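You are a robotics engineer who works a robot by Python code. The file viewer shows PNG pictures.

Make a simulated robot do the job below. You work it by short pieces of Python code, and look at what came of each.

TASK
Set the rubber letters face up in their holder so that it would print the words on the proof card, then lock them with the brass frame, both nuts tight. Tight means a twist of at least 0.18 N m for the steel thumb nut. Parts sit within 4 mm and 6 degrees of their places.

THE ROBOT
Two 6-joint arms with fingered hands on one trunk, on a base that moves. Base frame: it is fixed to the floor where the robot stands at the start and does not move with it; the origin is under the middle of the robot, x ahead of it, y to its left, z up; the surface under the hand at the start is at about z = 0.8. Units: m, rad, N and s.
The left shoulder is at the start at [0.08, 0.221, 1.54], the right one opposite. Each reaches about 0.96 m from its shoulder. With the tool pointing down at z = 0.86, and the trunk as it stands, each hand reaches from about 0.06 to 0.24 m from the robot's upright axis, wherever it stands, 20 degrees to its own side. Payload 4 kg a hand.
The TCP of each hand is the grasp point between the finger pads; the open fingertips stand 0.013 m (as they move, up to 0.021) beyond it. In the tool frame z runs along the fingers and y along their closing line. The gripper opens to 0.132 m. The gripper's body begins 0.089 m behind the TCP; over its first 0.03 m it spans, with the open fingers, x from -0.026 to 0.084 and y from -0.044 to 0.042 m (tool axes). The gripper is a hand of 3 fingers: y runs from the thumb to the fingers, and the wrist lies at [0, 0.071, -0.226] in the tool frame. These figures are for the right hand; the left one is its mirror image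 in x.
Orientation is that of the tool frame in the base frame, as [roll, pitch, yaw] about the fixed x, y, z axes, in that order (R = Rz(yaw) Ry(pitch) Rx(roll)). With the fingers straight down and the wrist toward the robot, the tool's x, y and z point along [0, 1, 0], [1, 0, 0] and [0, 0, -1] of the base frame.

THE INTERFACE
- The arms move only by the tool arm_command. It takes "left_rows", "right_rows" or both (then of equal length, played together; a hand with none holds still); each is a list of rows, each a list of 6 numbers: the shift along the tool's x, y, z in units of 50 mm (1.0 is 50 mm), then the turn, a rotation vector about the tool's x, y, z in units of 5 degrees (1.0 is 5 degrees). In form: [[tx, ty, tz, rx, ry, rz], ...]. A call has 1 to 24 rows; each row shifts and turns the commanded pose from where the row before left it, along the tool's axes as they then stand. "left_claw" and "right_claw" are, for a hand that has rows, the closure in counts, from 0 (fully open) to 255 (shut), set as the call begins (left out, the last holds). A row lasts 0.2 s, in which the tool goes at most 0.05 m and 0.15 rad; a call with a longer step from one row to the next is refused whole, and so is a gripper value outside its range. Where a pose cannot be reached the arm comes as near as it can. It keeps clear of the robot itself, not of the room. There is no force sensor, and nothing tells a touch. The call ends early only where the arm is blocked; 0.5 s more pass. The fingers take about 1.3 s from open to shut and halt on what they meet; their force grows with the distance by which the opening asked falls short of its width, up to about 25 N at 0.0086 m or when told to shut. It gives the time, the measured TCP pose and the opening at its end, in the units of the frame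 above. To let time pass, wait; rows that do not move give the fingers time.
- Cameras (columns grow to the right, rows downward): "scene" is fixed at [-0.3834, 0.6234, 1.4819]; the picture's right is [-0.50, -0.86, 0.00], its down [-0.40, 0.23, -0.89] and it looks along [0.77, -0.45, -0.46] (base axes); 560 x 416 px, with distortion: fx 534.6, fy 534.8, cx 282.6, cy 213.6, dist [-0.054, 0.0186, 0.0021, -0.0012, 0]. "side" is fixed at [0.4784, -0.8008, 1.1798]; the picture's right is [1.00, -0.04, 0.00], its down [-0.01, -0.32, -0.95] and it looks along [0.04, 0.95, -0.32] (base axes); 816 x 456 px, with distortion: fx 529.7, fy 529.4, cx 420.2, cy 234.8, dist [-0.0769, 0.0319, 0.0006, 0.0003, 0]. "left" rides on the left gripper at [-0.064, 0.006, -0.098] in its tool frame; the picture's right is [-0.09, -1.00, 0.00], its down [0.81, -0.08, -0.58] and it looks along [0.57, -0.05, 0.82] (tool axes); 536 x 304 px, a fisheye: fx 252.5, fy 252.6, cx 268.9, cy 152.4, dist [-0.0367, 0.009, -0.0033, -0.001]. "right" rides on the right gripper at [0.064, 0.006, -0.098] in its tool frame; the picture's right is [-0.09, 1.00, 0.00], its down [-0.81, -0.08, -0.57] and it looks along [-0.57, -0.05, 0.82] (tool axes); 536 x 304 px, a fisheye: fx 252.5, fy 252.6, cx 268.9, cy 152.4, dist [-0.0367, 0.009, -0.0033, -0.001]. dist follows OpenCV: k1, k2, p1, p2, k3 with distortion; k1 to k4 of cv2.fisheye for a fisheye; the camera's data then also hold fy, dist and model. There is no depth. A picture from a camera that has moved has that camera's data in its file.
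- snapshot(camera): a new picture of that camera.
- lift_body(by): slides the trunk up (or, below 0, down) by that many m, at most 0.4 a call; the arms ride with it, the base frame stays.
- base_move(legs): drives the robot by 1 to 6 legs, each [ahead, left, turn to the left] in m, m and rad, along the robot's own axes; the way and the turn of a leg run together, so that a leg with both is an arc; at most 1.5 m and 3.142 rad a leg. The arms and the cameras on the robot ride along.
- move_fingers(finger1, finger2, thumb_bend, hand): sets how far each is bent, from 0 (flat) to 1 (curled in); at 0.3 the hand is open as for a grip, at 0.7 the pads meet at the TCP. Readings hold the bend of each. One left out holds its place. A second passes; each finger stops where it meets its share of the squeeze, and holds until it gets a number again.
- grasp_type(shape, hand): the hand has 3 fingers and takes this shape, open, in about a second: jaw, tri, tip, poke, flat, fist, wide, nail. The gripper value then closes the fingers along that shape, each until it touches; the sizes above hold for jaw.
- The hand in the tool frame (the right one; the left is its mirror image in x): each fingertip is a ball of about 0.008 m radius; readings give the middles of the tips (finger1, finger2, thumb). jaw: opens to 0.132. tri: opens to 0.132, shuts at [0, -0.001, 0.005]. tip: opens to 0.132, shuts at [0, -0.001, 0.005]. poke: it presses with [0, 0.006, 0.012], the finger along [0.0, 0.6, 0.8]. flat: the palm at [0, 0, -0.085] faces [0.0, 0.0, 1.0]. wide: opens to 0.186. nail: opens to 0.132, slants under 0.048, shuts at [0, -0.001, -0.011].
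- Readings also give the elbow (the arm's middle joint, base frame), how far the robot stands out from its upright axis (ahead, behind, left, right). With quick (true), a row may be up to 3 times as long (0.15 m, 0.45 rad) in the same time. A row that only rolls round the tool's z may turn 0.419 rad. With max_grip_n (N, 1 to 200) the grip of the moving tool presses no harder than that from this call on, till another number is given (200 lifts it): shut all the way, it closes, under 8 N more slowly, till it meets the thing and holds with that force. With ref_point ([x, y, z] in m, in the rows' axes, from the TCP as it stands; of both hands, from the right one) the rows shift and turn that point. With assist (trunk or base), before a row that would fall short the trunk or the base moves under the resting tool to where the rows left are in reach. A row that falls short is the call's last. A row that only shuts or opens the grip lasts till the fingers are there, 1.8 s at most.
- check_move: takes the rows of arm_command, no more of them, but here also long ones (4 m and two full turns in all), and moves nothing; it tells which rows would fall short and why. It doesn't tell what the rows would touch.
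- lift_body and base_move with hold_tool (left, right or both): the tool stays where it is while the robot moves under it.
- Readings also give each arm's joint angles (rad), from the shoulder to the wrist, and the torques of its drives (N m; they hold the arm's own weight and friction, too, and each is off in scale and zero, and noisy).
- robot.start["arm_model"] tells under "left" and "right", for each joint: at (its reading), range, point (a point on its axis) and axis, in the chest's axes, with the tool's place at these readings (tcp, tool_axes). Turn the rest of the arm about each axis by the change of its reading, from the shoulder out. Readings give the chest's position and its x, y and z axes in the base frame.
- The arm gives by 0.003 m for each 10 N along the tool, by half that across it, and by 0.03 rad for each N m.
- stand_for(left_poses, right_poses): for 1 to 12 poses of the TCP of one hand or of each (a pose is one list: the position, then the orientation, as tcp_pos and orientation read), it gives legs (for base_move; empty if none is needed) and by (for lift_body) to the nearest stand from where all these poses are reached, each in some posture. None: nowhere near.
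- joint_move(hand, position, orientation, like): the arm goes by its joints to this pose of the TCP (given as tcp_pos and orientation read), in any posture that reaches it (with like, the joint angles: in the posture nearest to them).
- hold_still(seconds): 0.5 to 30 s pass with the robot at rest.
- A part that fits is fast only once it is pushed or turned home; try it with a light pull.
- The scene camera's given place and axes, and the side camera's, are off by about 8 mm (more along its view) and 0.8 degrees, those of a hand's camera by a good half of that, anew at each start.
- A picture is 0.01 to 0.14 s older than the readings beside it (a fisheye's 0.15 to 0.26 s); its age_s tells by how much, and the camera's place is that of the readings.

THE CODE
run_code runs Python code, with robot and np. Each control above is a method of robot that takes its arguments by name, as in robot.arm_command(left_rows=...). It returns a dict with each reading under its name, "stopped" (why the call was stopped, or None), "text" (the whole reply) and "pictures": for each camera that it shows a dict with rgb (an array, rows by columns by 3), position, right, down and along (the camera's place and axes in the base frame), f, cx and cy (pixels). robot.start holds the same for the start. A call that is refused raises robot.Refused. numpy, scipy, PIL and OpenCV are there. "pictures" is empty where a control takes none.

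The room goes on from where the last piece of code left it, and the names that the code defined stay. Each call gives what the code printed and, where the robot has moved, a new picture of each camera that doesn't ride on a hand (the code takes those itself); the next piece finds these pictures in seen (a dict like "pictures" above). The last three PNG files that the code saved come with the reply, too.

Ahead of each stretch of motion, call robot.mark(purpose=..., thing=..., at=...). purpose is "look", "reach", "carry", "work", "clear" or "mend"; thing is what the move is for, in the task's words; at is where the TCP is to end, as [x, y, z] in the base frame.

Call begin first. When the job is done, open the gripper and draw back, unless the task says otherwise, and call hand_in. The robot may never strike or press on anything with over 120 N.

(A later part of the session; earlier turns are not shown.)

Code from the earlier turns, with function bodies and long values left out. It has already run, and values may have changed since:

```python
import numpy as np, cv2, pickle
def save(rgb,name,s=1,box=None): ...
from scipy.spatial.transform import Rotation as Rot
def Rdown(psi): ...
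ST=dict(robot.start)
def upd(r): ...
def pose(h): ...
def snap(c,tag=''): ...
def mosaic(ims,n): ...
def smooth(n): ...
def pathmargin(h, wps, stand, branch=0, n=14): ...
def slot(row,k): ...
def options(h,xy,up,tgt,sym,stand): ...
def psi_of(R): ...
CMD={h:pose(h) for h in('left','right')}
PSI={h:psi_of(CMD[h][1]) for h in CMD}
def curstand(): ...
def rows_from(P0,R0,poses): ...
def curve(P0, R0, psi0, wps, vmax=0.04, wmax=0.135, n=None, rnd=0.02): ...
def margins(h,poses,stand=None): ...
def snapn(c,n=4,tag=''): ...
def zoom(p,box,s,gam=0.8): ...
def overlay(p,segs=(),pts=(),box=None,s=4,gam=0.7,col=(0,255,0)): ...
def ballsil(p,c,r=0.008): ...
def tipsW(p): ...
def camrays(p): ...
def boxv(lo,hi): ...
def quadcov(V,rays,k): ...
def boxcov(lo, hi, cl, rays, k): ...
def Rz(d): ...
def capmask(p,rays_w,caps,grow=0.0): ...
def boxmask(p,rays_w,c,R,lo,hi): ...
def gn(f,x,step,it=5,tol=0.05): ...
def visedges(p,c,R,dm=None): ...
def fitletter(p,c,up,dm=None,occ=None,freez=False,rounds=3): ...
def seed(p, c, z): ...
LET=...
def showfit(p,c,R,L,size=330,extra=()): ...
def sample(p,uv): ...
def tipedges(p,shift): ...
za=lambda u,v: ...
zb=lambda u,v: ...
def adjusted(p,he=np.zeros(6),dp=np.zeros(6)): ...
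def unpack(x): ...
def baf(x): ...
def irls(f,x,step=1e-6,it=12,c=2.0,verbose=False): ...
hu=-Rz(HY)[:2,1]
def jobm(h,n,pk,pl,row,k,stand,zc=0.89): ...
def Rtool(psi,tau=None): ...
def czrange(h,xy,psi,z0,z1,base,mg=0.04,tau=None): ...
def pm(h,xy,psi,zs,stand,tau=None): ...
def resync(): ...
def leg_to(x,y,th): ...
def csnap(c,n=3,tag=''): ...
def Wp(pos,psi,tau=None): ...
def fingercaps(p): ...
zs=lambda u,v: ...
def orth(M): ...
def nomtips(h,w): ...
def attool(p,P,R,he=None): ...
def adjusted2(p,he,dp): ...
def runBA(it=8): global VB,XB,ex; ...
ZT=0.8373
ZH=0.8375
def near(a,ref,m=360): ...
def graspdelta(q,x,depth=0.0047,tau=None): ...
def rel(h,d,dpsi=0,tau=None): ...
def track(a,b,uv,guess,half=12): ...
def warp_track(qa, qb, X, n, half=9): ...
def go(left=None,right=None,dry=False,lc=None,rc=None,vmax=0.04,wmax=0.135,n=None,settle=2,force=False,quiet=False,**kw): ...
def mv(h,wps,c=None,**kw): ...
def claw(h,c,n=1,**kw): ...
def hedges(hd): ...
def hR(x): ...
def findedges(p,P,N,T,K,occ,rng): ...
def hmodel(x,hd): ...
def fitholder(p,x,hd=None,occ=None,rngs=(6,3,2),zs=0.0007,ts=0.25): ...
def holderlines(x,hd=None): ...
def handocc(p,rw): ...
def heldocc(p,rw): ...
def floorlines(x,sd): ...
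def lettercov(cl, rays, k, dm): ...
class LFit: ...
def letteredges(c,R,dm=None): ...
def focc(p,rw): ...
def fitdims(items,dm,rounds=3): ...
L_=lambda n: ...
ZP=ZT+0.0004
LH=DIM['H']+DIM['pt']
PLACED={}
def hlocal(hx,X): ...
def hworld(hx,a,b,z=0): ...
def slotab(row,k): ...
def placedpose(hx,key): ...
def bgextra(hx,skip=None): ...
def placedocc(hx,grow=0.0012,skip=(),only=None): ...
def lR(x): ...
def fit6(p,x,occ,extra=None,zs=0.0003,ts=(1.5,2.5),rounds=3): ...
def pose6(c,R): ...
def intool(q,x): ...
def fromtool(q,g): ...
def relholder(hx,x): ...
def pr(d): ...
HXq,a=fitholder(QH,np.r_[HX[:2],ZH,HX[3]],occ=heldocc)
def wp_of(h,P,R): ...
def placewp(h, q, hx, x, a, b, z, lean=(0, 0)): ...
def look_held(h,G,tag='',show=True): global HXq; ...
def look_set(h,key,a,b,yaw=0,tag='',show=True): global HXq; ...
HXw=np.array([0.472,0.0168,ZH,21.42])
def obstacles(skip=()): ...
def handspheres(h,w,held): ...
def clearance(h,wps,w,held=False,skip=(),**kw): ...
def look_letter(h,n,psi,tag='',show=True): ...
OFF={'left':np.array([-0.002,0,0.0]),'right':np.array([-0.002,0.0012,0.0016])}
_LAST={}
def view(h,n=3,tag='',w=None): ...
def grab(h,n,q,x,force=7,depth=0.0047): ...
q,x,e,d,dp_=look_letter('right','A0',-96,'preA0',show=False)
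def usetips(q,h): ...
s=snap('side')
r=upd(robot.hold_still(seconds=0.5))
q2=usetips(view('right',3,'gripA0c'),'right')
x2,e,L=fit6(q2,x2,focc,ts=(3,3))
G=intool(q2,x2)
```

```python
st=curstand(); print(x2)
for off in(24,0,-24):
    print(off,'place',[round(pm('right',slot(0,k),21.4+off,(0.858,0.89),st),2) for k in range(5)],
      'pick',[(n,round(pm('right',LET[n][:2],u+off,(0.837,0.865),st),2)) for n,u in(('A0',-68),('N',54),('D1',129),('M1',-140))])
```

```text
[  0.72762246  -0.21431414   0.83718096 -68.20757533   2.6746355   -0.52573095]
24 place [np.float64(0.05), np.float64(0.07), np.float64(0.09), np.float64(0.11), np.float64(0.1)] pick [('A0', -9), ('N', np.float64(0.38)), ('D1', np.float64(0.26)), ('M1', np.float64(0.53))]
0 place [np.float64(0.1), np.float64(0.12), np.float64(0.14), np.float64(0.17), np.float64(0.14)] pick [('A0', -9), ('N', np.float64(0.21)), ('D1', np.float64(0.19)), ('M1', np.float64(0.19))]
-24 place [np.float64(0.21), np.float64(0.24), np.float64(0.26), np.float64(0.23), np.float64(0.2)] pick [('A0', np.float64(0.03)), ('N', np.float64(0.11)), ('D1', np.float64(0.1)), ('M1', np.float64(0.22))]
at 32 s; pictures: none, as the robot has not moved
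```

```python
YOFF=24.0
def pinchpt(sx): return np.array([sx*0.0062,0.0005,0.0047])
def graspdelta(q,x,depth=0.0047,tau=None,sx=None):
    sx=SX if sx is None else sx
    psi=near(x[3]-sx*YOFF,psi_of(q['R']),180); want=np.r_[x[:2],ZT-depth]-Rtool(psi,tau)@pinchpt(sx)
    return want-q['tcp'],psi-psi_of(q['R'])
SX=1
def fingers(h,**k):
    r=upd(robot.move_fingers(hand=h,**k)); print('fingers t',ST['time_s'],ST[h+'_fingertips'],ST[h+'_bend'],r['stopped']); return r
robot.mark(purpose='mend',thing='rubber letter A (grip anew, centred)',at=CMD['right'][0].round(4).tolist())
claw('right',196,1,max_grip_n=9)
LET['A0']=(x2[0],x2[1],-68)
q,x,e,d,dp_=look_letter('right','A0',-68,'reA0')
```

```text
claw 196 t 33.5 w 0.0301 [[0.012, 0.0233, 0.0052], [-0.0123, 0.0228, 0.0055], [0.0003, -0.0238, 0.0036]] [0.61, 0.61, 0.61] None
A0 [  0.7294  -0.2149   0.8377 -72.4457] res 3.01 vs map mm [ 1.7 -0.6] delta [-3.  -2.6  1.1] -2.1
at 34 s; pictures: scene, side, a.png
```

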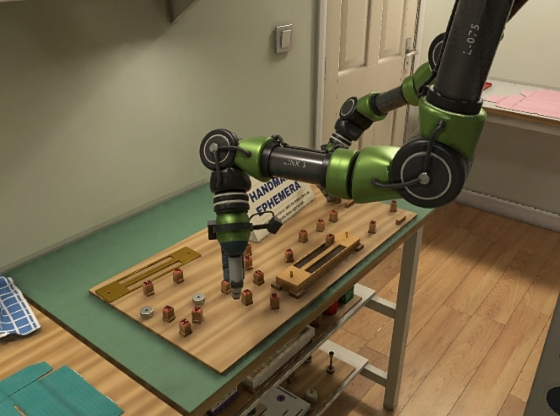

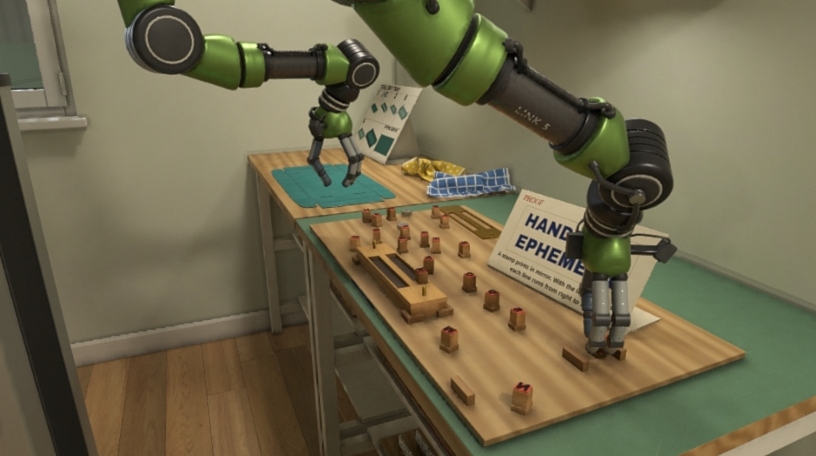

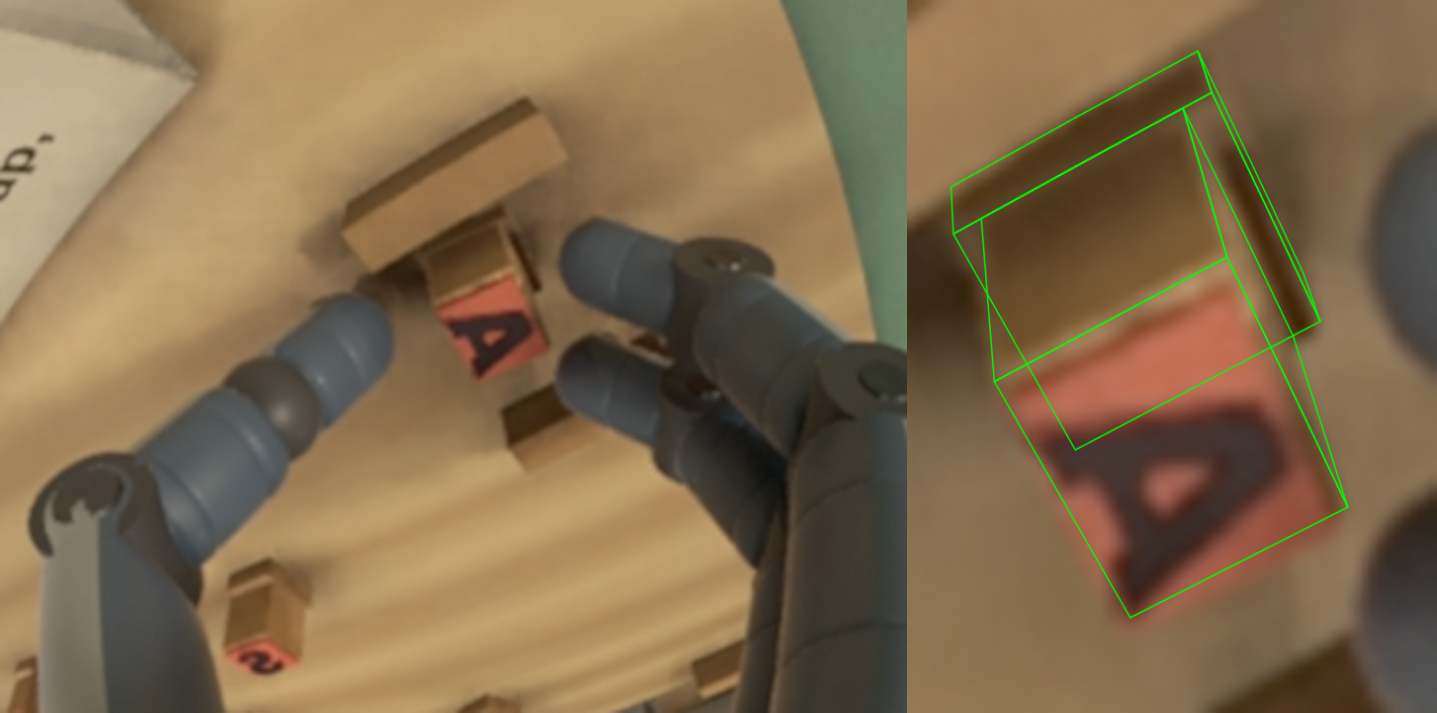

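```python
x[3]=-70.5; d,dp_=graspdelta(q,x); d[2]=0.0005
mv('right',[rel('right',d,dp_)],n=1,settle=1)
robot.mark(purpose='work',thing='rubber letter A (grip)',at=CMD['right'][0].round(4).tolist())
fingers('right',finger1=0.682,thumb_bend=0.682,finger2=0.55)
def ingrip(h,x,tag,ts=(0.8,0.8)):
    q2=usetips(view(h,3,tag),h); x2,e,L=fit6(q2,np.r_[x[:2],ZP,x[3]],focc,ts=ts)
    G=intool(q2,x2); print('grip',(G[0]*1000).round(2),'yaw in hand',round(near(x2[3]-psi_of(q2['R']),0,180),1),'lean',x2[4:].round(1),round(e,2))
    save(np.hstack([overlay(q2,[],[],(205,55,345,190),5,0.7),overlay(q2,visedges(q2,x2[:3],lR(x2)),[],(205,55,345,190),5,0.7)]),'b.png')
    return G
G=ingrip('right',x,'gripA0d')
```

```text
right t 34.2 at [ 0.7232 -0.2115  0.8375] err mm [-2.   2.2  1.7] deg [ 0.1  -0.01  0.18] w 0.0297 cz 1.5773
fingers t 35.5 [[0.012, 0.0124, 0.0063], [-0.0119, 0.0324, 0.0059], [0.0001, -0.0138, 0.005]] [0.67, 0.55, 0.68] None
grip [ 6.17  0.98 -1.03] yaw in hand 26.0 lean [-0.2 -0.8] 2.74
at 36 s; pictures: scene, side, b.png
```

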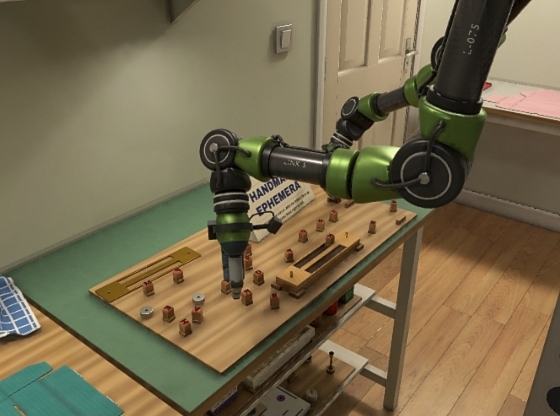

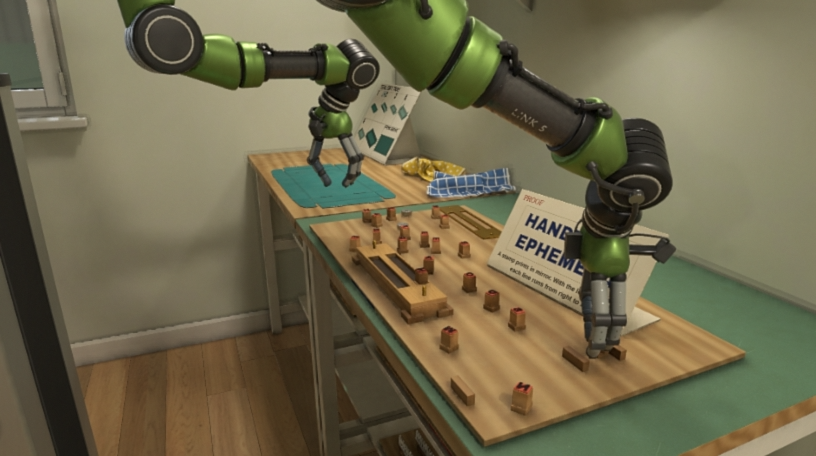

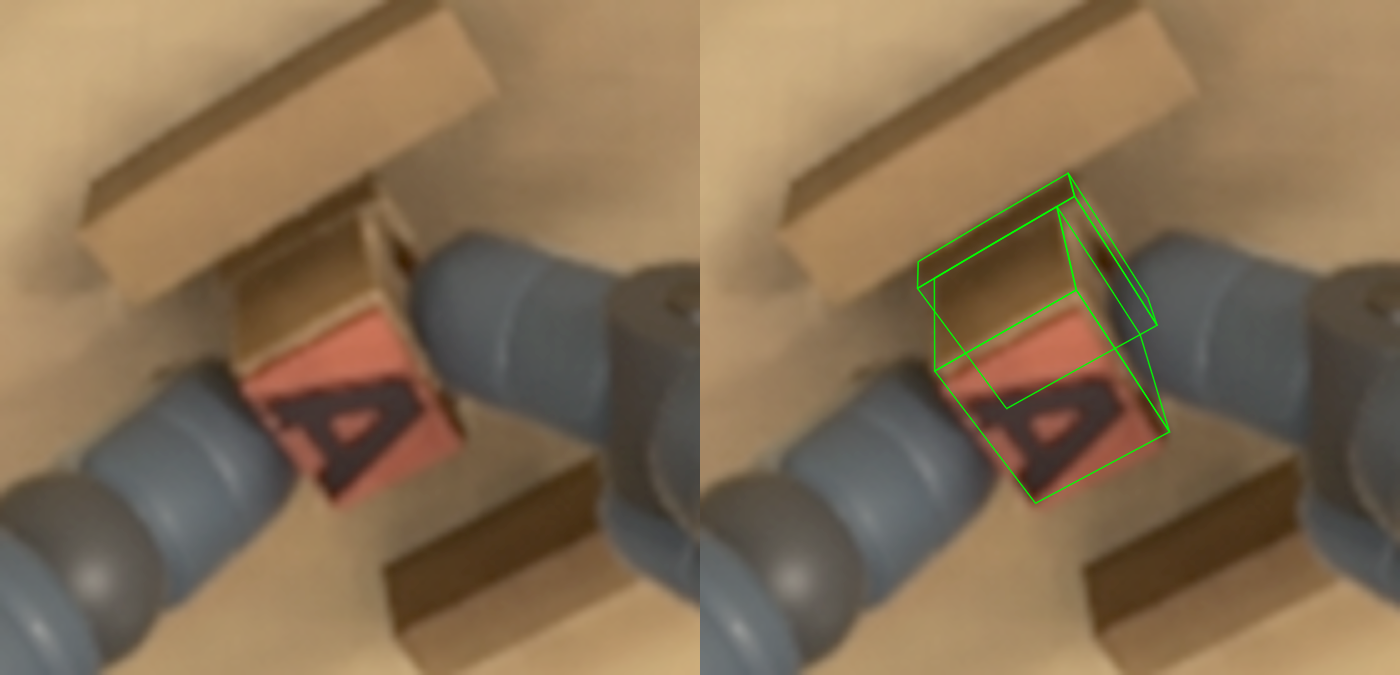

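```python
def handfor(h,G,hx,a,b,z,flip=False):
    Rl=hR(hx)@(Rz(180) if flip else np.eye(3)); R=Rl@G[1].T
    return hworld(hx,a,b,z+LH)-R@G[0]-OFF[h],R
def tilted(w,dt): return (w[0],w[1],w[2]+[-np.radians(dt),0,0])
def minmargin(h,w,**kw):
    m=margins(h,curve(*CMD[h],PSI[h],w,kw.get('vmax',0.04),kw.get('wmax',0.135),30)); Q=np.array([x[2] for x in m])
    if np.isnan(Q).any(): return -9
    if np.abs(np.diff(Q,axis=0)).max()>1.5: return -5
    return min(min(x[0] for x in m),(Q[:,3].min()-0.3)/2)
def route(h,w1,w2,zmid,pre,post,**kw):
    # from w1 to w2 by two via points, leaning and bulging only as far as the wrist needs
    best=None; side=np.array(ST['chest position'][:2])+Rz(curstand()[2])[:2,:2]@[0.076,0.22 if h=='left' else -0.224]
    for dt,bu in[(0,0),(4,0),(4,.015),(8,0),(8,.015),(0,-.02),(4,-.02),(8,-.02),(12,0),(12,.02),(16,0),(16,.02),(12,-.03),(20,0),(8,-.05),(16,-.04),(24,0),(24,-.04)]:
        mids=[]
        for t in(1/3,2/3):
            P=w1[0]*(1-t)+w2[0]*t; o=P[:2]-side; P[:2]+=bu*o/np.linalg.norm(o); P[2]=max(P[2],zmid)
            mids.append(tilted((P,w1[1]*(1-t)+w2[1]*t,w1[2]*(1-t)+w2[2]*t),dt))
        w=pre+[tilted(w1,dt*0.2)]+mids+[tilted(w2,dt*0.2)]+post; m=minmargin(h,w,**kw)
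        if best is None or m>best[0]: best=(m,w,dt,bu)
        if m>0.06: break
    print('route margin %.2f lean %d bulge %.3f'%(best[0],best[2],best[3])); return best[1]
def up(w,dz,dxy=(0,0)): return (w[0]+np.r_[dxy,dz],w[1],w[2])
def here(h): return wp_of(h,*CMD[h])
def carry(h,n,G,row,k,side,psi_near,gap=0.007,dry=False,zpre=0.005):
    a,b=slotab(row,k); flip=abs(near(psi_near-21.4,0))>90
    P,R=handfor(h,G,HXw,a,b+side*gap,zpre,flip); psi=near(psi_of(R),psi_near); wf=(P,psi,Rot.from_matrix(Rdown(psi).T@R).as_rotvec())
    w=route(h,up(here(h),0.034),up(wf,0.022,-hu*side*0.004),0.888,[],[wf])
    cl=clearance(h,w,0.009,True,skip=(n,)); t=mv(h,w,dry=True); print(cl,t)
    if dry or 'fall short' in t: return w
    robot.mark(purpose='carry',thing='rubber letter %s to its place in the %s slot'%(n[0],'far' if row==0 else 'near'),at=P.round(4).tolist())
    mv(h,w,settle=3); LET.pop(n,None); return w
def look_held(h,G,tag='',show=True,ts=(0.8,1.0)):
    global HXq
    q=usetips(view(h,3,tag),h); x1=fromtool(q,G)
    held=lambda p,rw:handocc(p,rw)|boxmask(p,rw,x1[:3],lR(x1),(-0.0112,-0.0105,-0.030),(0.0112,0.0105,0.002))
    hx,a=fitholder(q,np.r_[HXw[:2],ZH+0.0005,HXw[3]],occ=lambda p,rw:held(p,rw)|placedocc(HXw,0.002)(p,rw),rngs=(7,3))
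    hx,a=fitholder(q,np.r_[hx[:2],ZH+0.0005,hx[3]],occ=lambda p,rw:held(p,rw)|placedocc(hx)(p,rw),rngs=(2,))
    x,e,L=fit6(q,x1,lambda p,rw:focc(p,rw)|(placedocc(hx,0.0008)(p,rw)&~boxmask(p,rw,x1[:3],lR(x1),(-0.0073,-0.0086,-0.028),(0.0073,0.0086,0))),bgextra(hx),ts=ts); HXq=hx
    print('holder',hx.round(4),a['ok'].sum(),(a['sd'][:3]*1000).round(2)); print('pred',pr(relholder(hx,x1))); print('fit ',pr(relholder(hx,x)),round(e,2))
    ed=visedges(q,x[:3],lR(x))+holderlines(hx)+[V for key in PLACED for V in visedges(q,*placedpose(hx,key))[:3]]
    if show: save(np.hstack([overlay(q,[],[],(195,30,340,230),5,0.7),overlay(q,ed,[],(195,30,340,230),5,0.7)]),'a.png')
    return q,hx,x
w=carry('right','A0',G,0,1,1,-3)
if 'A0' not in LET: q,hx,x=look_held('right',G,'placeA0')
```

```text
route margin 0.15 lean 0 bulge 0.000
right rows 15 least margin 0.262 joint 5 row 12 jump 0.16 end [-0.43  0.31  0.    0.97  0.47 -1.7   0.85] min q4 0.68
[((0, 0), -3.2, 59), ('holder', 2.4, 59), ('S', 19.5, 19), ('D1', 23.8, 31)] every row is in reach
right t 40.0 at [ 0.4989 -0.0177  0.8697] err mm [-2.4  1.6  1.3] deg [-0.07 -0.1  -0.02] w 0.0125 cz 1.5769
holder [ 0.4725  0.0152  0.8377 21.5057  0.028  -0.0176] 102 [0.06 0.17 0.15]
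pred {'top': [16.08, -35.33, 33.02], 'foot': [16.09, -35.37, 4.92], 'yaw': -0.1, 'lean': [-0.0, 0.1]}
fit  {'top': [16.2, -35.73, 33.28], 'foot': [16.1, -35.78, 5.18], 'yaw': -0.2, 'lean': [0.2, 0.1]} 2.16
at 40 s; pictures: scene, side, a.png
```

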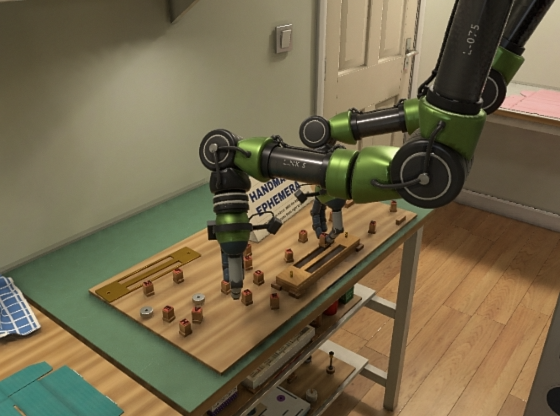

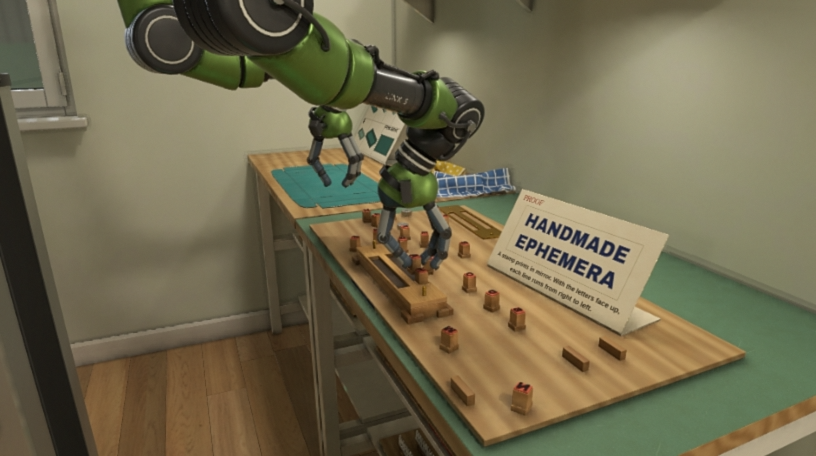

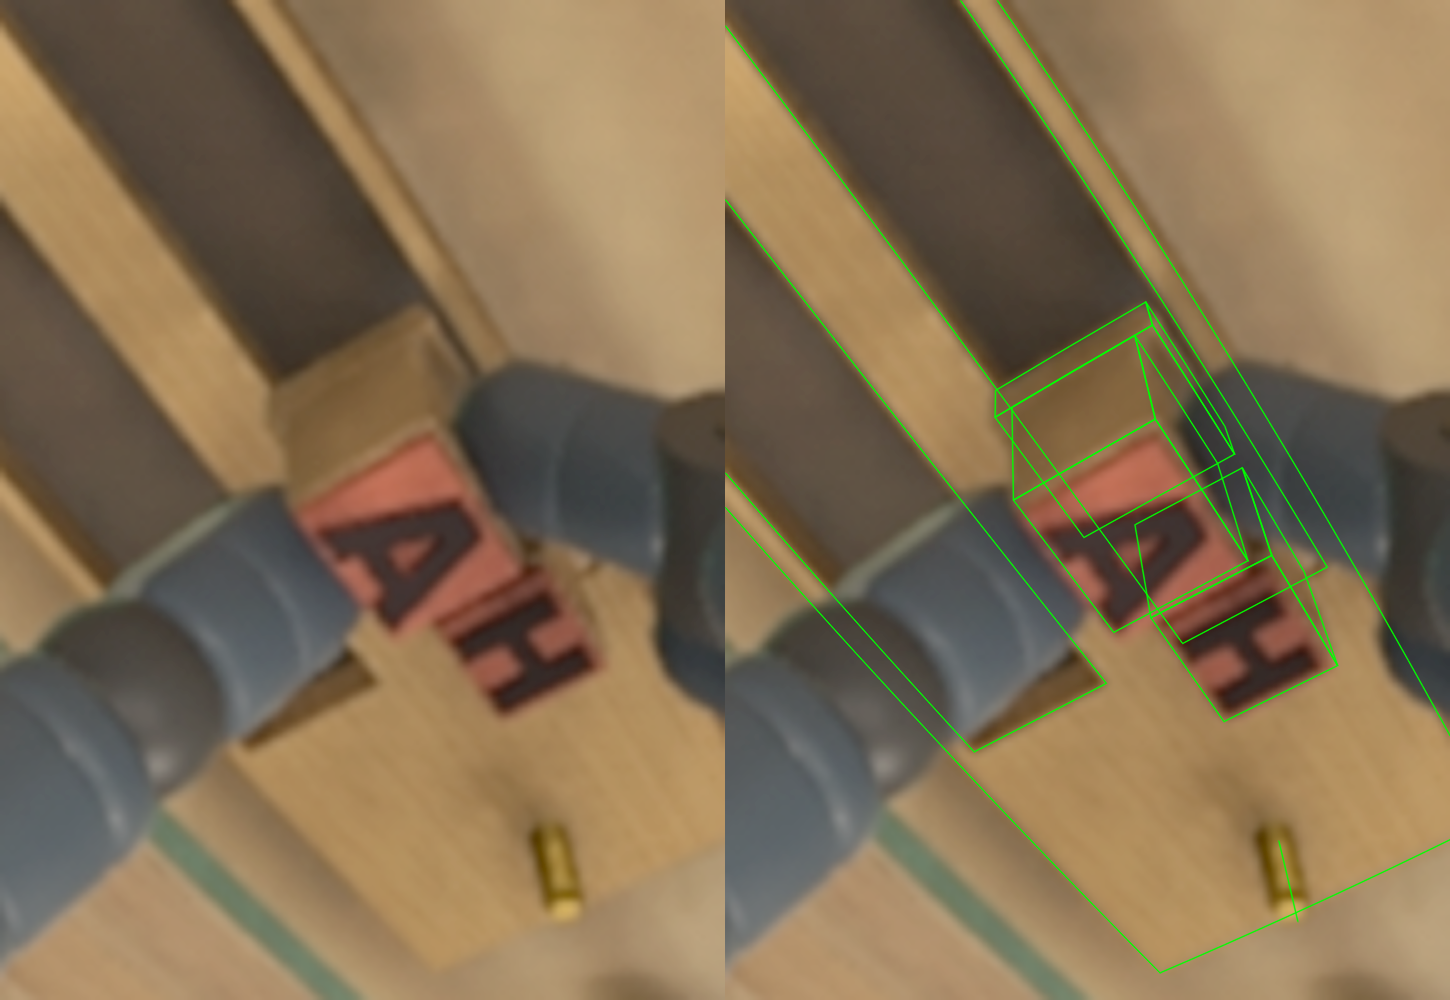

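```python
def handspheres(h,w,held):
    s=1 if h=='right' else -1; S=[]; T=np.array(ST[h+'_fingertips'])
    for x,y,z in T[:2]:
        k=np.interp(y,[0.012,0.04,0.074,0.11],[0.68,0.45,-0.25,-0.7]); kz=np.sqrt(1-k*k)
        S+=[((x,y,z),0.008),((x,y+0.012*k,z-0.012*kz),0.008),((x,y+0.024*k,z-0.024*kz),0.0105),((x,np.interp(y,[0.012,0.074,0.11],[0.043,0.06,0.07]),-0.04),0.013),((x,0.035,-0.07),0.012)]
    y=T[2][1]; S+=[((0,y,0.004),0.009),((0,y-0.012,-0.006),0.01),((0,y*0.6-0.036,-0.032),0.014),((0,-0.035,-0.07),0.012)]
    S+=[((0,0,-0.125),0.047),((s*0.072,0.006,-0.108),0.025),((0,0.035,-0.18),0.045),((0,0.071,-0.226),0.05)]
    if held: S+=[(G[0]+G[1]@[x,y,-0.025],0.003) for x in(-.0063,.0063) for y in(-.0056,.0056)]
    return np.array([c for c,r in S]),np.array([r for c,r in S])
def setdown(h,n,q,hx,x,row,k,side,zrel=-0.0063,gap=0.002,b=None,a=None):
    a_,b_=slotab(row,k); a=a_ if a is None else a
    if b is None:
        b=b_; nb=PLACED.get((row,k-side))
        if nb is not None: b=side*max(side*b,side*nb[1]+0.0175)
    w=[placewp(h,q,hx,x,a,b+side*gap,0.0012),placewp(h,q,hx,x,a,b+side*gap*0.7,max(-0.003,zrel+0.0005)),placewp(h,q,hx,x,a,b,zrel)]
    robot.mark(purpose='carry',thing='rubber letter %s into the slot'%n[0],at=w[-1][0].round(4).tolist())
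    mv(h,w,n=5,settle=3)
    q1,hx1,x1=look_held(h,intool(q,x),'in'+n); d=relholder(hx1,x1)
    ok=abs(d['foot'][0]-a)<0.0011 and abs(d['foot'][1]-b)<0.0012 and abs(d['foot'][2]-zrel)<0.0015 and np.abs(d['lean']).max()<2.5
    print('target',round(a*1000,1),round(b*1000,1),'OK' if ok else 'CHECK'); return ok,q1,hx1,x1
def look_set(h,key,a,b,yaw=0,tag='',show=True):
    global HXq
    q=usetips(view(h,3,tag),h); PLACED[key]=(a,b,yaw)
    hx,aa=fitholder(q,np.r_[HXq[:2],ZH+0.0005,HXq[3]],occ=lambda p,rw:handocc(p,rw)|placedocc(HXq)(p,rw),rngs=(5,2))
    c,R=placedpose(hx,key); x1=pose6(c,R)
    x,e,L=fit6(q,x1,lambda p,rw:focc(p,rw)|(placedocc(hx,0.0008,skip=(key,))(p,rw)&~boxmask(p,rw,c,R,(-0.0073,-0.0086,-0.028),(0.0073,0.0086,0))),bgextra(hx),zs=0.0007,ts=(0.3,0.3)); HXq=hx
    d=relholder(hx,x); print('set',key,pr(d),round(e,2)); PLACED[key]=(d['top'][0],d['top'][1],d['yaw'])
    ed=holderlines(hx)+[V for kk in PLACED for V in visedges(q,*placedpose(hx,kk))[:3]]
    if show: save(np.hstack([overlay(q,[],[],(195,40,340,240),5,0.7),overlay(q,ed,[],(195,40,340,240),5,0.7)]),'b.png')
    return q,hx,x
def letgo(h,n,hx,x,key,**f):
    robot.mark(purpose='clear',thing='rubber letter '+n[0],at=CMD[h][0].round(4).tolist())
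    fingers(h,**f); d=relholder(hx,x); return look_set(h,key,d['foot'][0],d['foot'][1],d['yaw'],'set'+n)
ok,q,hx,x=setdown('right','A0',q,hx,x,0,1,1)
if ok: q,hx,x=letgo('right','A0',hx,x,(0,1),finger1=0.615,thumb_bend=0.615,finger2=0.55)
```

```text
right t 41.6 at [ 0.5025 -0.0254  0.8581] err mm [-1.7  1.8  1.2] deg [-0.24  0.06 -0.21] w 0.0125 cz 1.5769
holder [ 0.4719  0.016   0.8385 21.5791  0.1417 -0.0091] 98 [0.07 0.18 0.15]
pred {'top': [16.6, -45.08, 21.07], 'foot': [16.55, -45.17, -7.03], 'yaw': -0.2, 'lean': [0.1, 0.2]}
fit  {'top': [16.62, -45.16, 21.23], 'foot': [16.04, -44.73, -6.86], 'yaw': -0.8, 'lean': [1.2, -0.9]} 2.28
target 16.0 -44.2 OK
fingers t 42.8 [[0.0121, 0.0217, 0.0043], [-0.0119, 0.0324, 0.0059], [-0.0005, -0.0226, 0.004]] [0.61, 0.55, 0.62] None
set (0, 1) {'top': [16.72, -43.46, 21.14], 'foot': [16.58, -43.55, -6.96], 'yaw': -0.4, 'lean': [0.3, 0.2]} 2.41
at 43 s; pictures: scene, side, a.png, b.png
```

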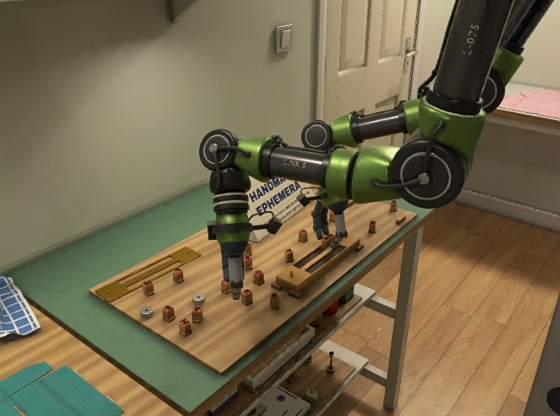

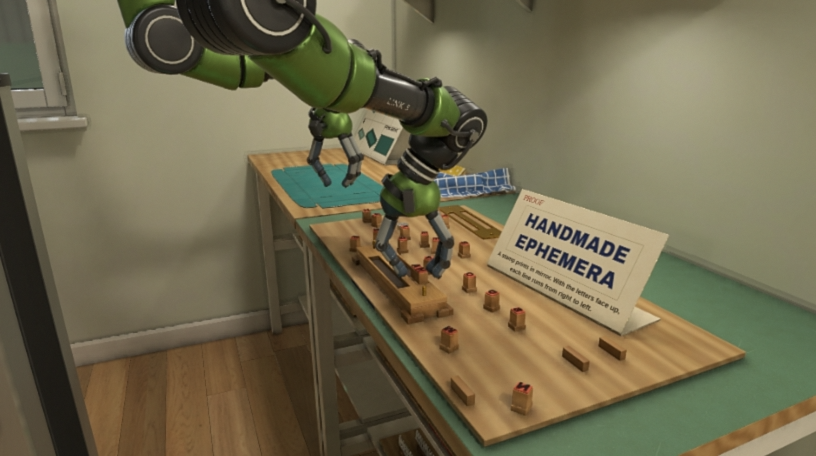

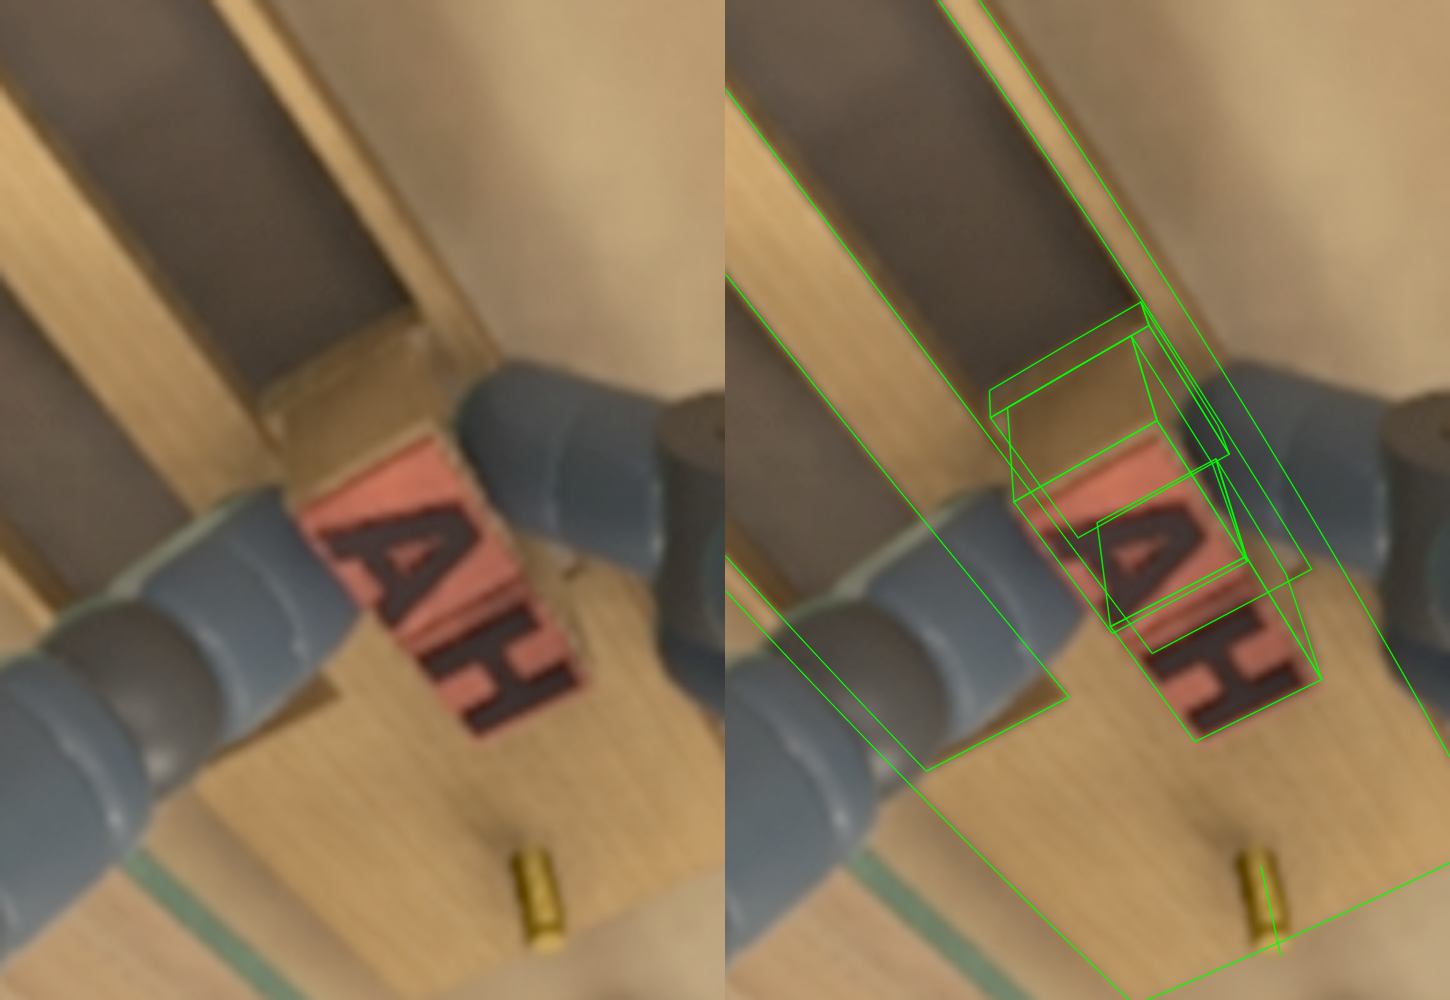

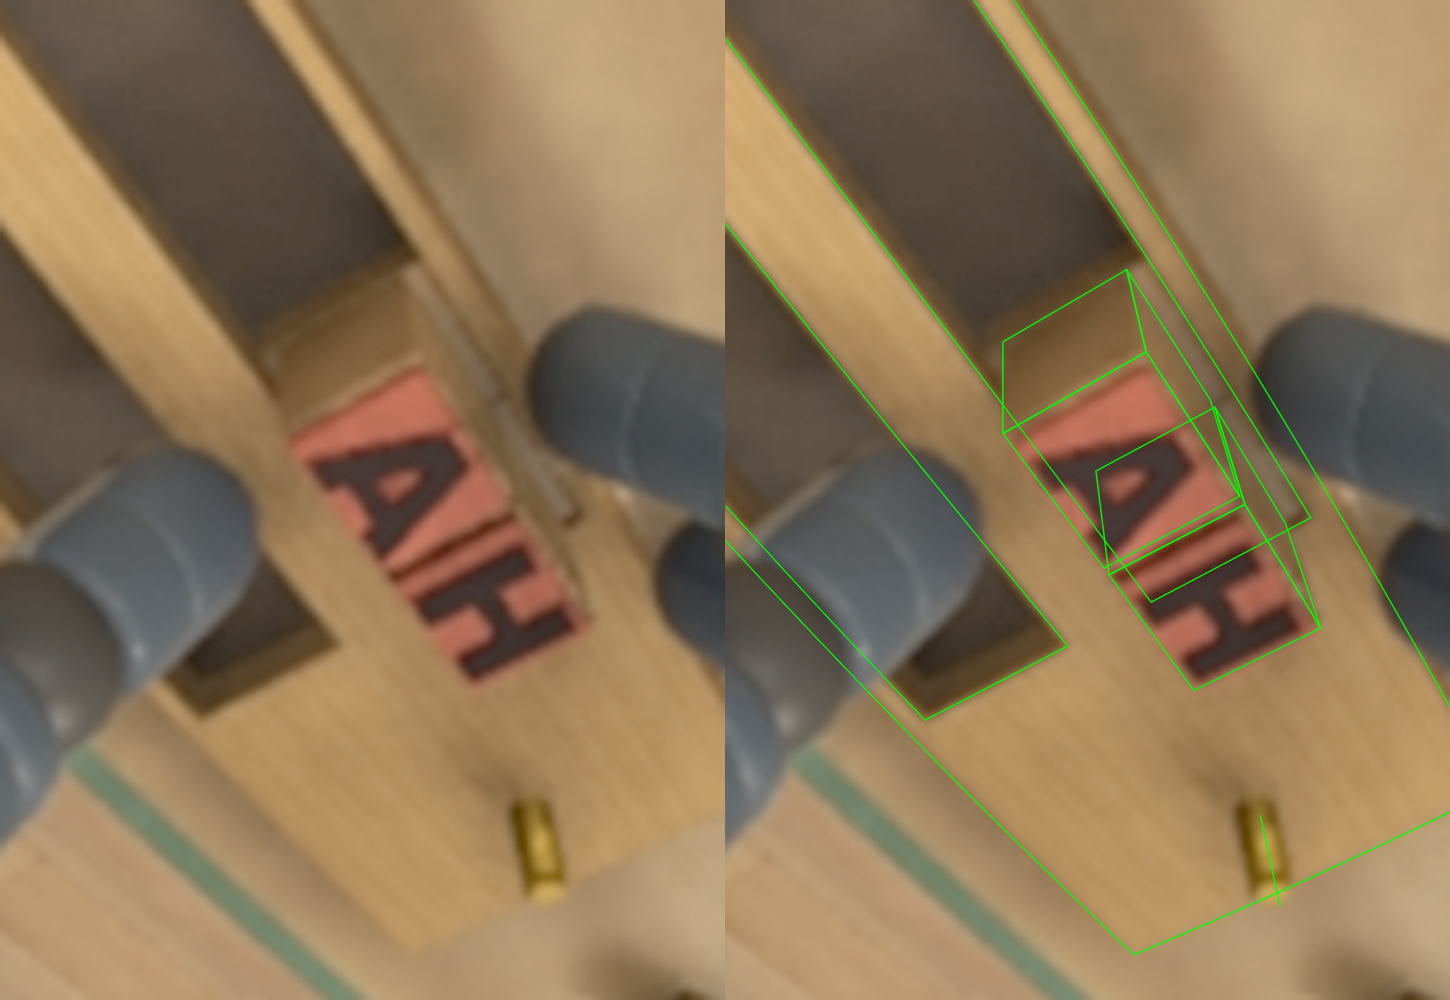

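```python
ZT=0.8378; ZP=0.8383; ZH=0.8379; ZB=0.8102; HXw=np.array([0.4721,0.016,ZH,21.48])
def approach(h,n,psi_near,dry=False,zup=0.026,zpre=0.861,c=None):
    x=LET[n]; psi=near(x[2]-SX*YOFF,psi_near,180); R=Rtool(psi)
    P=np.r_[x[:2],ZT-0.0047]-R@pinchpt(SX)-OFF[h]; P[2]=zpre-OFF[h][2]
    wf=Wp(P,psi); w=route(h,up(here(h),zup),up(wf,0.012),0.88,[],[wf])
    cl=clearance(h,w,0.028); t=mv(h,w,dry=True); print(cl,t)
    if dry or 'fall short' in t or cl[0][1]<0: return None
    robot.mark(purpose='reach',thing='rubber letter '+n[0],at=P.round(4).tolist())
    mv(h,w,settle=3,c=c); return look_letter(h,n,psi+SX*YOFF,'pre'+n)
def look_letter(h,n,psi,tag='',show=True):
    q=usetips(view(h,3,tag),h); x,e,L=fitletter(q,seed(q,LET[n],ZP),psi,occ=focc)
    x[2]=ZP; d,dp_=graspdelta(q,x)
    print(n,x.round(4),'res',round(e,2),'vs map mm',((x[:2]-LET[n][:2])*1000).round(1),round(x[3]-psi,1),'delta',(d*1000).round(1),round(dp_,1))
    if show: save(np.hstack([zoom(q,(100,20,436,284),2.7),cv2.resize(showfit(q,x[:3],Rz(x[3]),L,700),(600,713))]),'a.png')
    good=e<3.8 and np.abs(x[:2]-LET[n][:2]).max()<0.005 and abs(x[3]-psi)<7
    return good,q,x
def grab(h,n,q,x,close,depth=0.0047):
    d,dp_=graspdelta(q,x,depth); at=(CMD[h][0]+d).round(4).tolist()
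    robot.mark(purpose='reach',thing='rubber letter '+n[0],at=at)
    mv(h,[rel(h,d*[1,1,0.45],dp_),rel(h,d,dp_)],n=3,settle=1)
    q1=usetips(view(h,1,'at'+n),h); x1,e,L=fitletter(q1,seed(q1,x,ZP),x[3],occ=focc,freez=True); t=q1['R'].T@graspdelta(q1,x1,depth)[0]
    print('before closing',(t*1000).round(1),round(x1[2],4),round(e,2))
    if e>4.2 or np.abs(t[:2]).max()>0.003: save(zoom(q1,(0,0,536,304),2.7),'a.png'); raise Exception('letter not between the fingers')
    robot.mark(purpose='work',thing='rubber letter %s (grip)'%n[0],at=at)
    fingers(h,**close)
    return ingrip(h,np.r_[x1[:3],x[3]],'grip'+n)
RCLOSE=dict(finger1=0.682,thumb_bend=0.682,finger2=0.55); ROPEN=dict(finger1=0.615,thumb_bend=0.615,finger2=0.55)
LET['N']=(0.6062,-0.3185,54)
good,q,x=approach('right','N',30)
if good: G=grab('right','N',q,x,RCLOSE)
```

```text
route margin 0.06 lean 4 bulge 0.015
right rows 11 least margin 0.064 joint 5 row 7 jump 0.16 end [ 0.24  0.19  0.    1.12 -0.23 -1.88 -0.39] min q4 1.03
[((0, 1), 6.3, 1), ('holder', 7.2, 0), ((0, 0), 7.4, 0), ('stud', 11.2, 15)] every row is in reach
right t 45.7 at [ 0.6095 -0.3256  0.861 ] err mm [-0.9  0.4  1.2] deg [ 0.15 -0.14  0.15] w 0.0329 cz 1.5769
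N [ 0.6067 -0.319   0.8383 54.5292] res 2.35 vs map mm [ 0.5 -0.5] 0.5 delta [  0.1   0.2 -23.3] 0.5
right t 46.7 at [ 0.609  -0.325   0.8374] err mm [-1.4  0.8  0.9] deg [0.19 0.02 0.15] w 0.0329 cz 1.5769
before closing [ 1.   0.1 -0.2] 0.8349 2.54
fingers t 48.0 [[0.0117, 0.0128, 0.0068], [-0.0119, 0.0324, 0.0059], [0.0001, -0.0128, 0.0041]] [0.67, 0.55, 0.68] None
grip [ 5.41  0.93 -0.07] yaw in hand 25.8 lean [0.7 0.2] 2.33
at 48 s; pictures: scene, side, a.png, b.png
```

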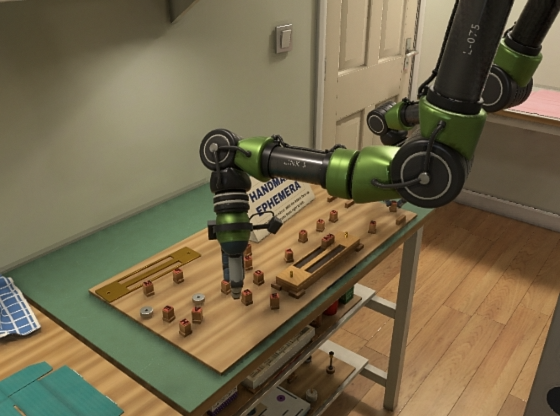

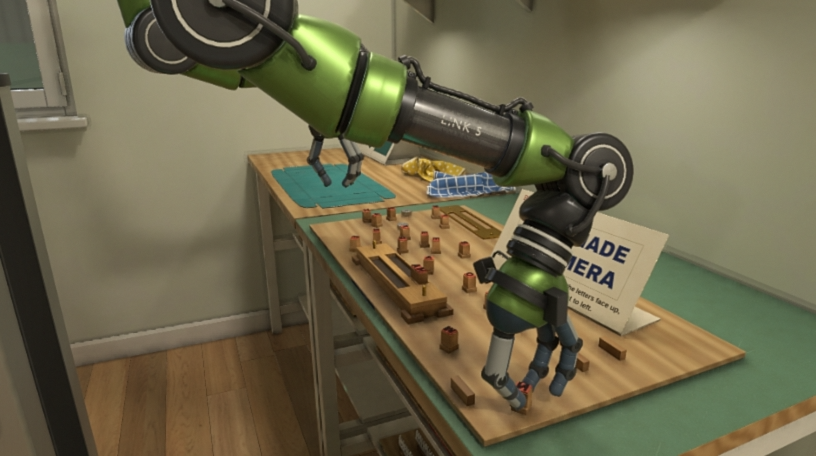

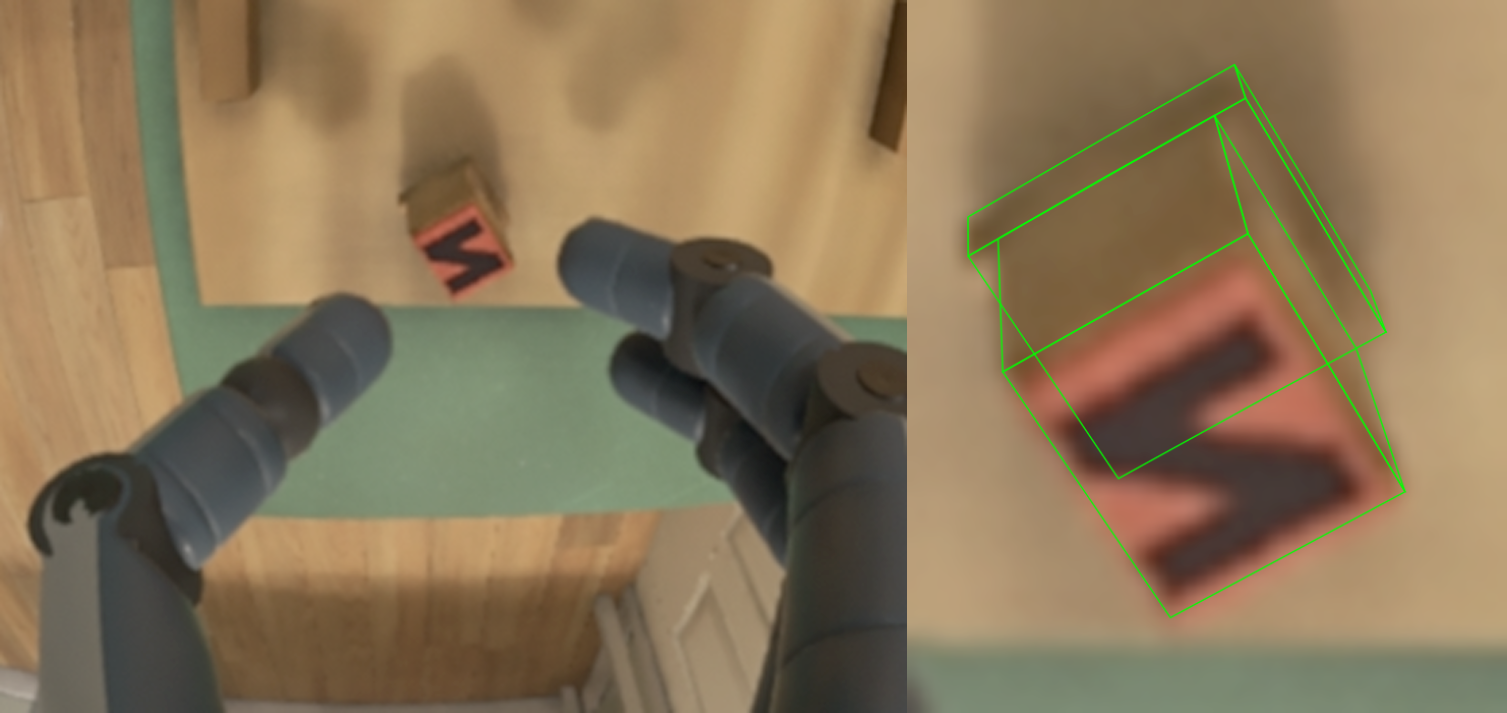

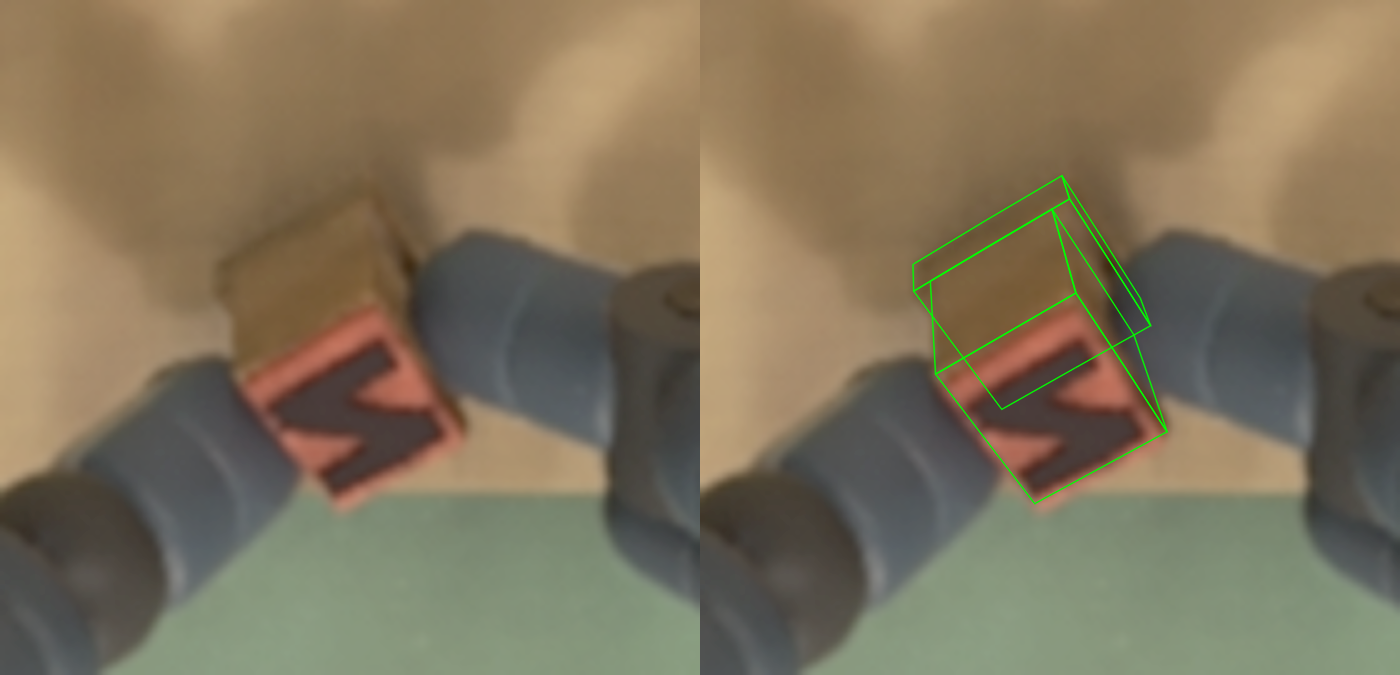

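```python
def put(h,n,row,k,side,psi_near,opn,zrel=-0.006,b=None,a=None):
    w=carry(h,n,G,row,k,side,psi_near)
    if n in LET: return False
    q,hx,x=look_held(h,G,'place'+n); d=relholder(hx,x); d0=relholder(hx,fromtool(q,G))
    if np.abs(d['foot']-d0['foot']).max()>0.0012 or abs(d['yaw']-d0['yaw'])>3: print('slipped?'); return False
    ok,q,hx,x=setdown(h,n,q,hx,x,row,k,side,zrel,b=slotab(row,k)[1] if b is None else b,a=a); globals().update(q=q,hx=hx,x=x)
    if ok: letgo(h,n,hx,x,(row,k),**opn)
    return ok
put('right','N',0,2,1,-3,ROPEN)
```

```text
route margin 0.08 lean 8 bulge 0.000
right rows 12 least margin 0.082 joint 5 row 2 jump 0.17 end [-0.48  0.32  0.    0.96  0.47 -1.67  0.88] min q4 0.96
[((0, 0), 1.3, 46), ((0, 1), 1.8, 49), ('holder', 3.4, 59), ('stud', 8.1, 40)] every row is in reach
right t 51.2 at [ 0.4939 -0.001   0.8707] err mm [-0.4  1.6  1.5] deg [ 0.09 -0.15  0.12] w 0.0127 cz 1.5768
holder [ 0.4727  0.017   0.8393 21.3874 -0.0486 -0.0842] 118 [0.05 0.12 0.12]
pred {'top': [15.8, -20.19, 31.59], 'foot': [15.81, -20.16, 3.49], 'yaw': 0.2, 'lean': [-0.0, -0.1]}
fit  {'top': [15.84, -20.62, 31.8], 'foot': [16.64, -20.76, 3.71], 'yaw': 2.6, 'lean': [-1.6, 0.3]} 2.35
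right t 52.9 at [ 0.4946 -0.0067  0.8615] err mm [-1.9  1.3  2. ] deg [-0.18  0.06  0.12] w 0.0127 cz 1.5768
holder [ 0.4715  0.0187  0.839  21.2995  0.0684  0.0006] 43 [0.08 0.1  0.23]
pred {'top': [16.15, -28.31, 22.59], 'foot': [16.12, -28.41, -5.51], 'yaw': 0.1, 'lean': [0.1, 0.2]}
fit  {'top': [16.16, -28.16, 22.79], 'foot': [16.02, -28.56, -5.3], 'yaw': 0.0, 'lean': [0.3, 0.8]} 2.34
target 16.0 -26.6 CHECK
at 53 s; pictures: scene, side, a.png
```

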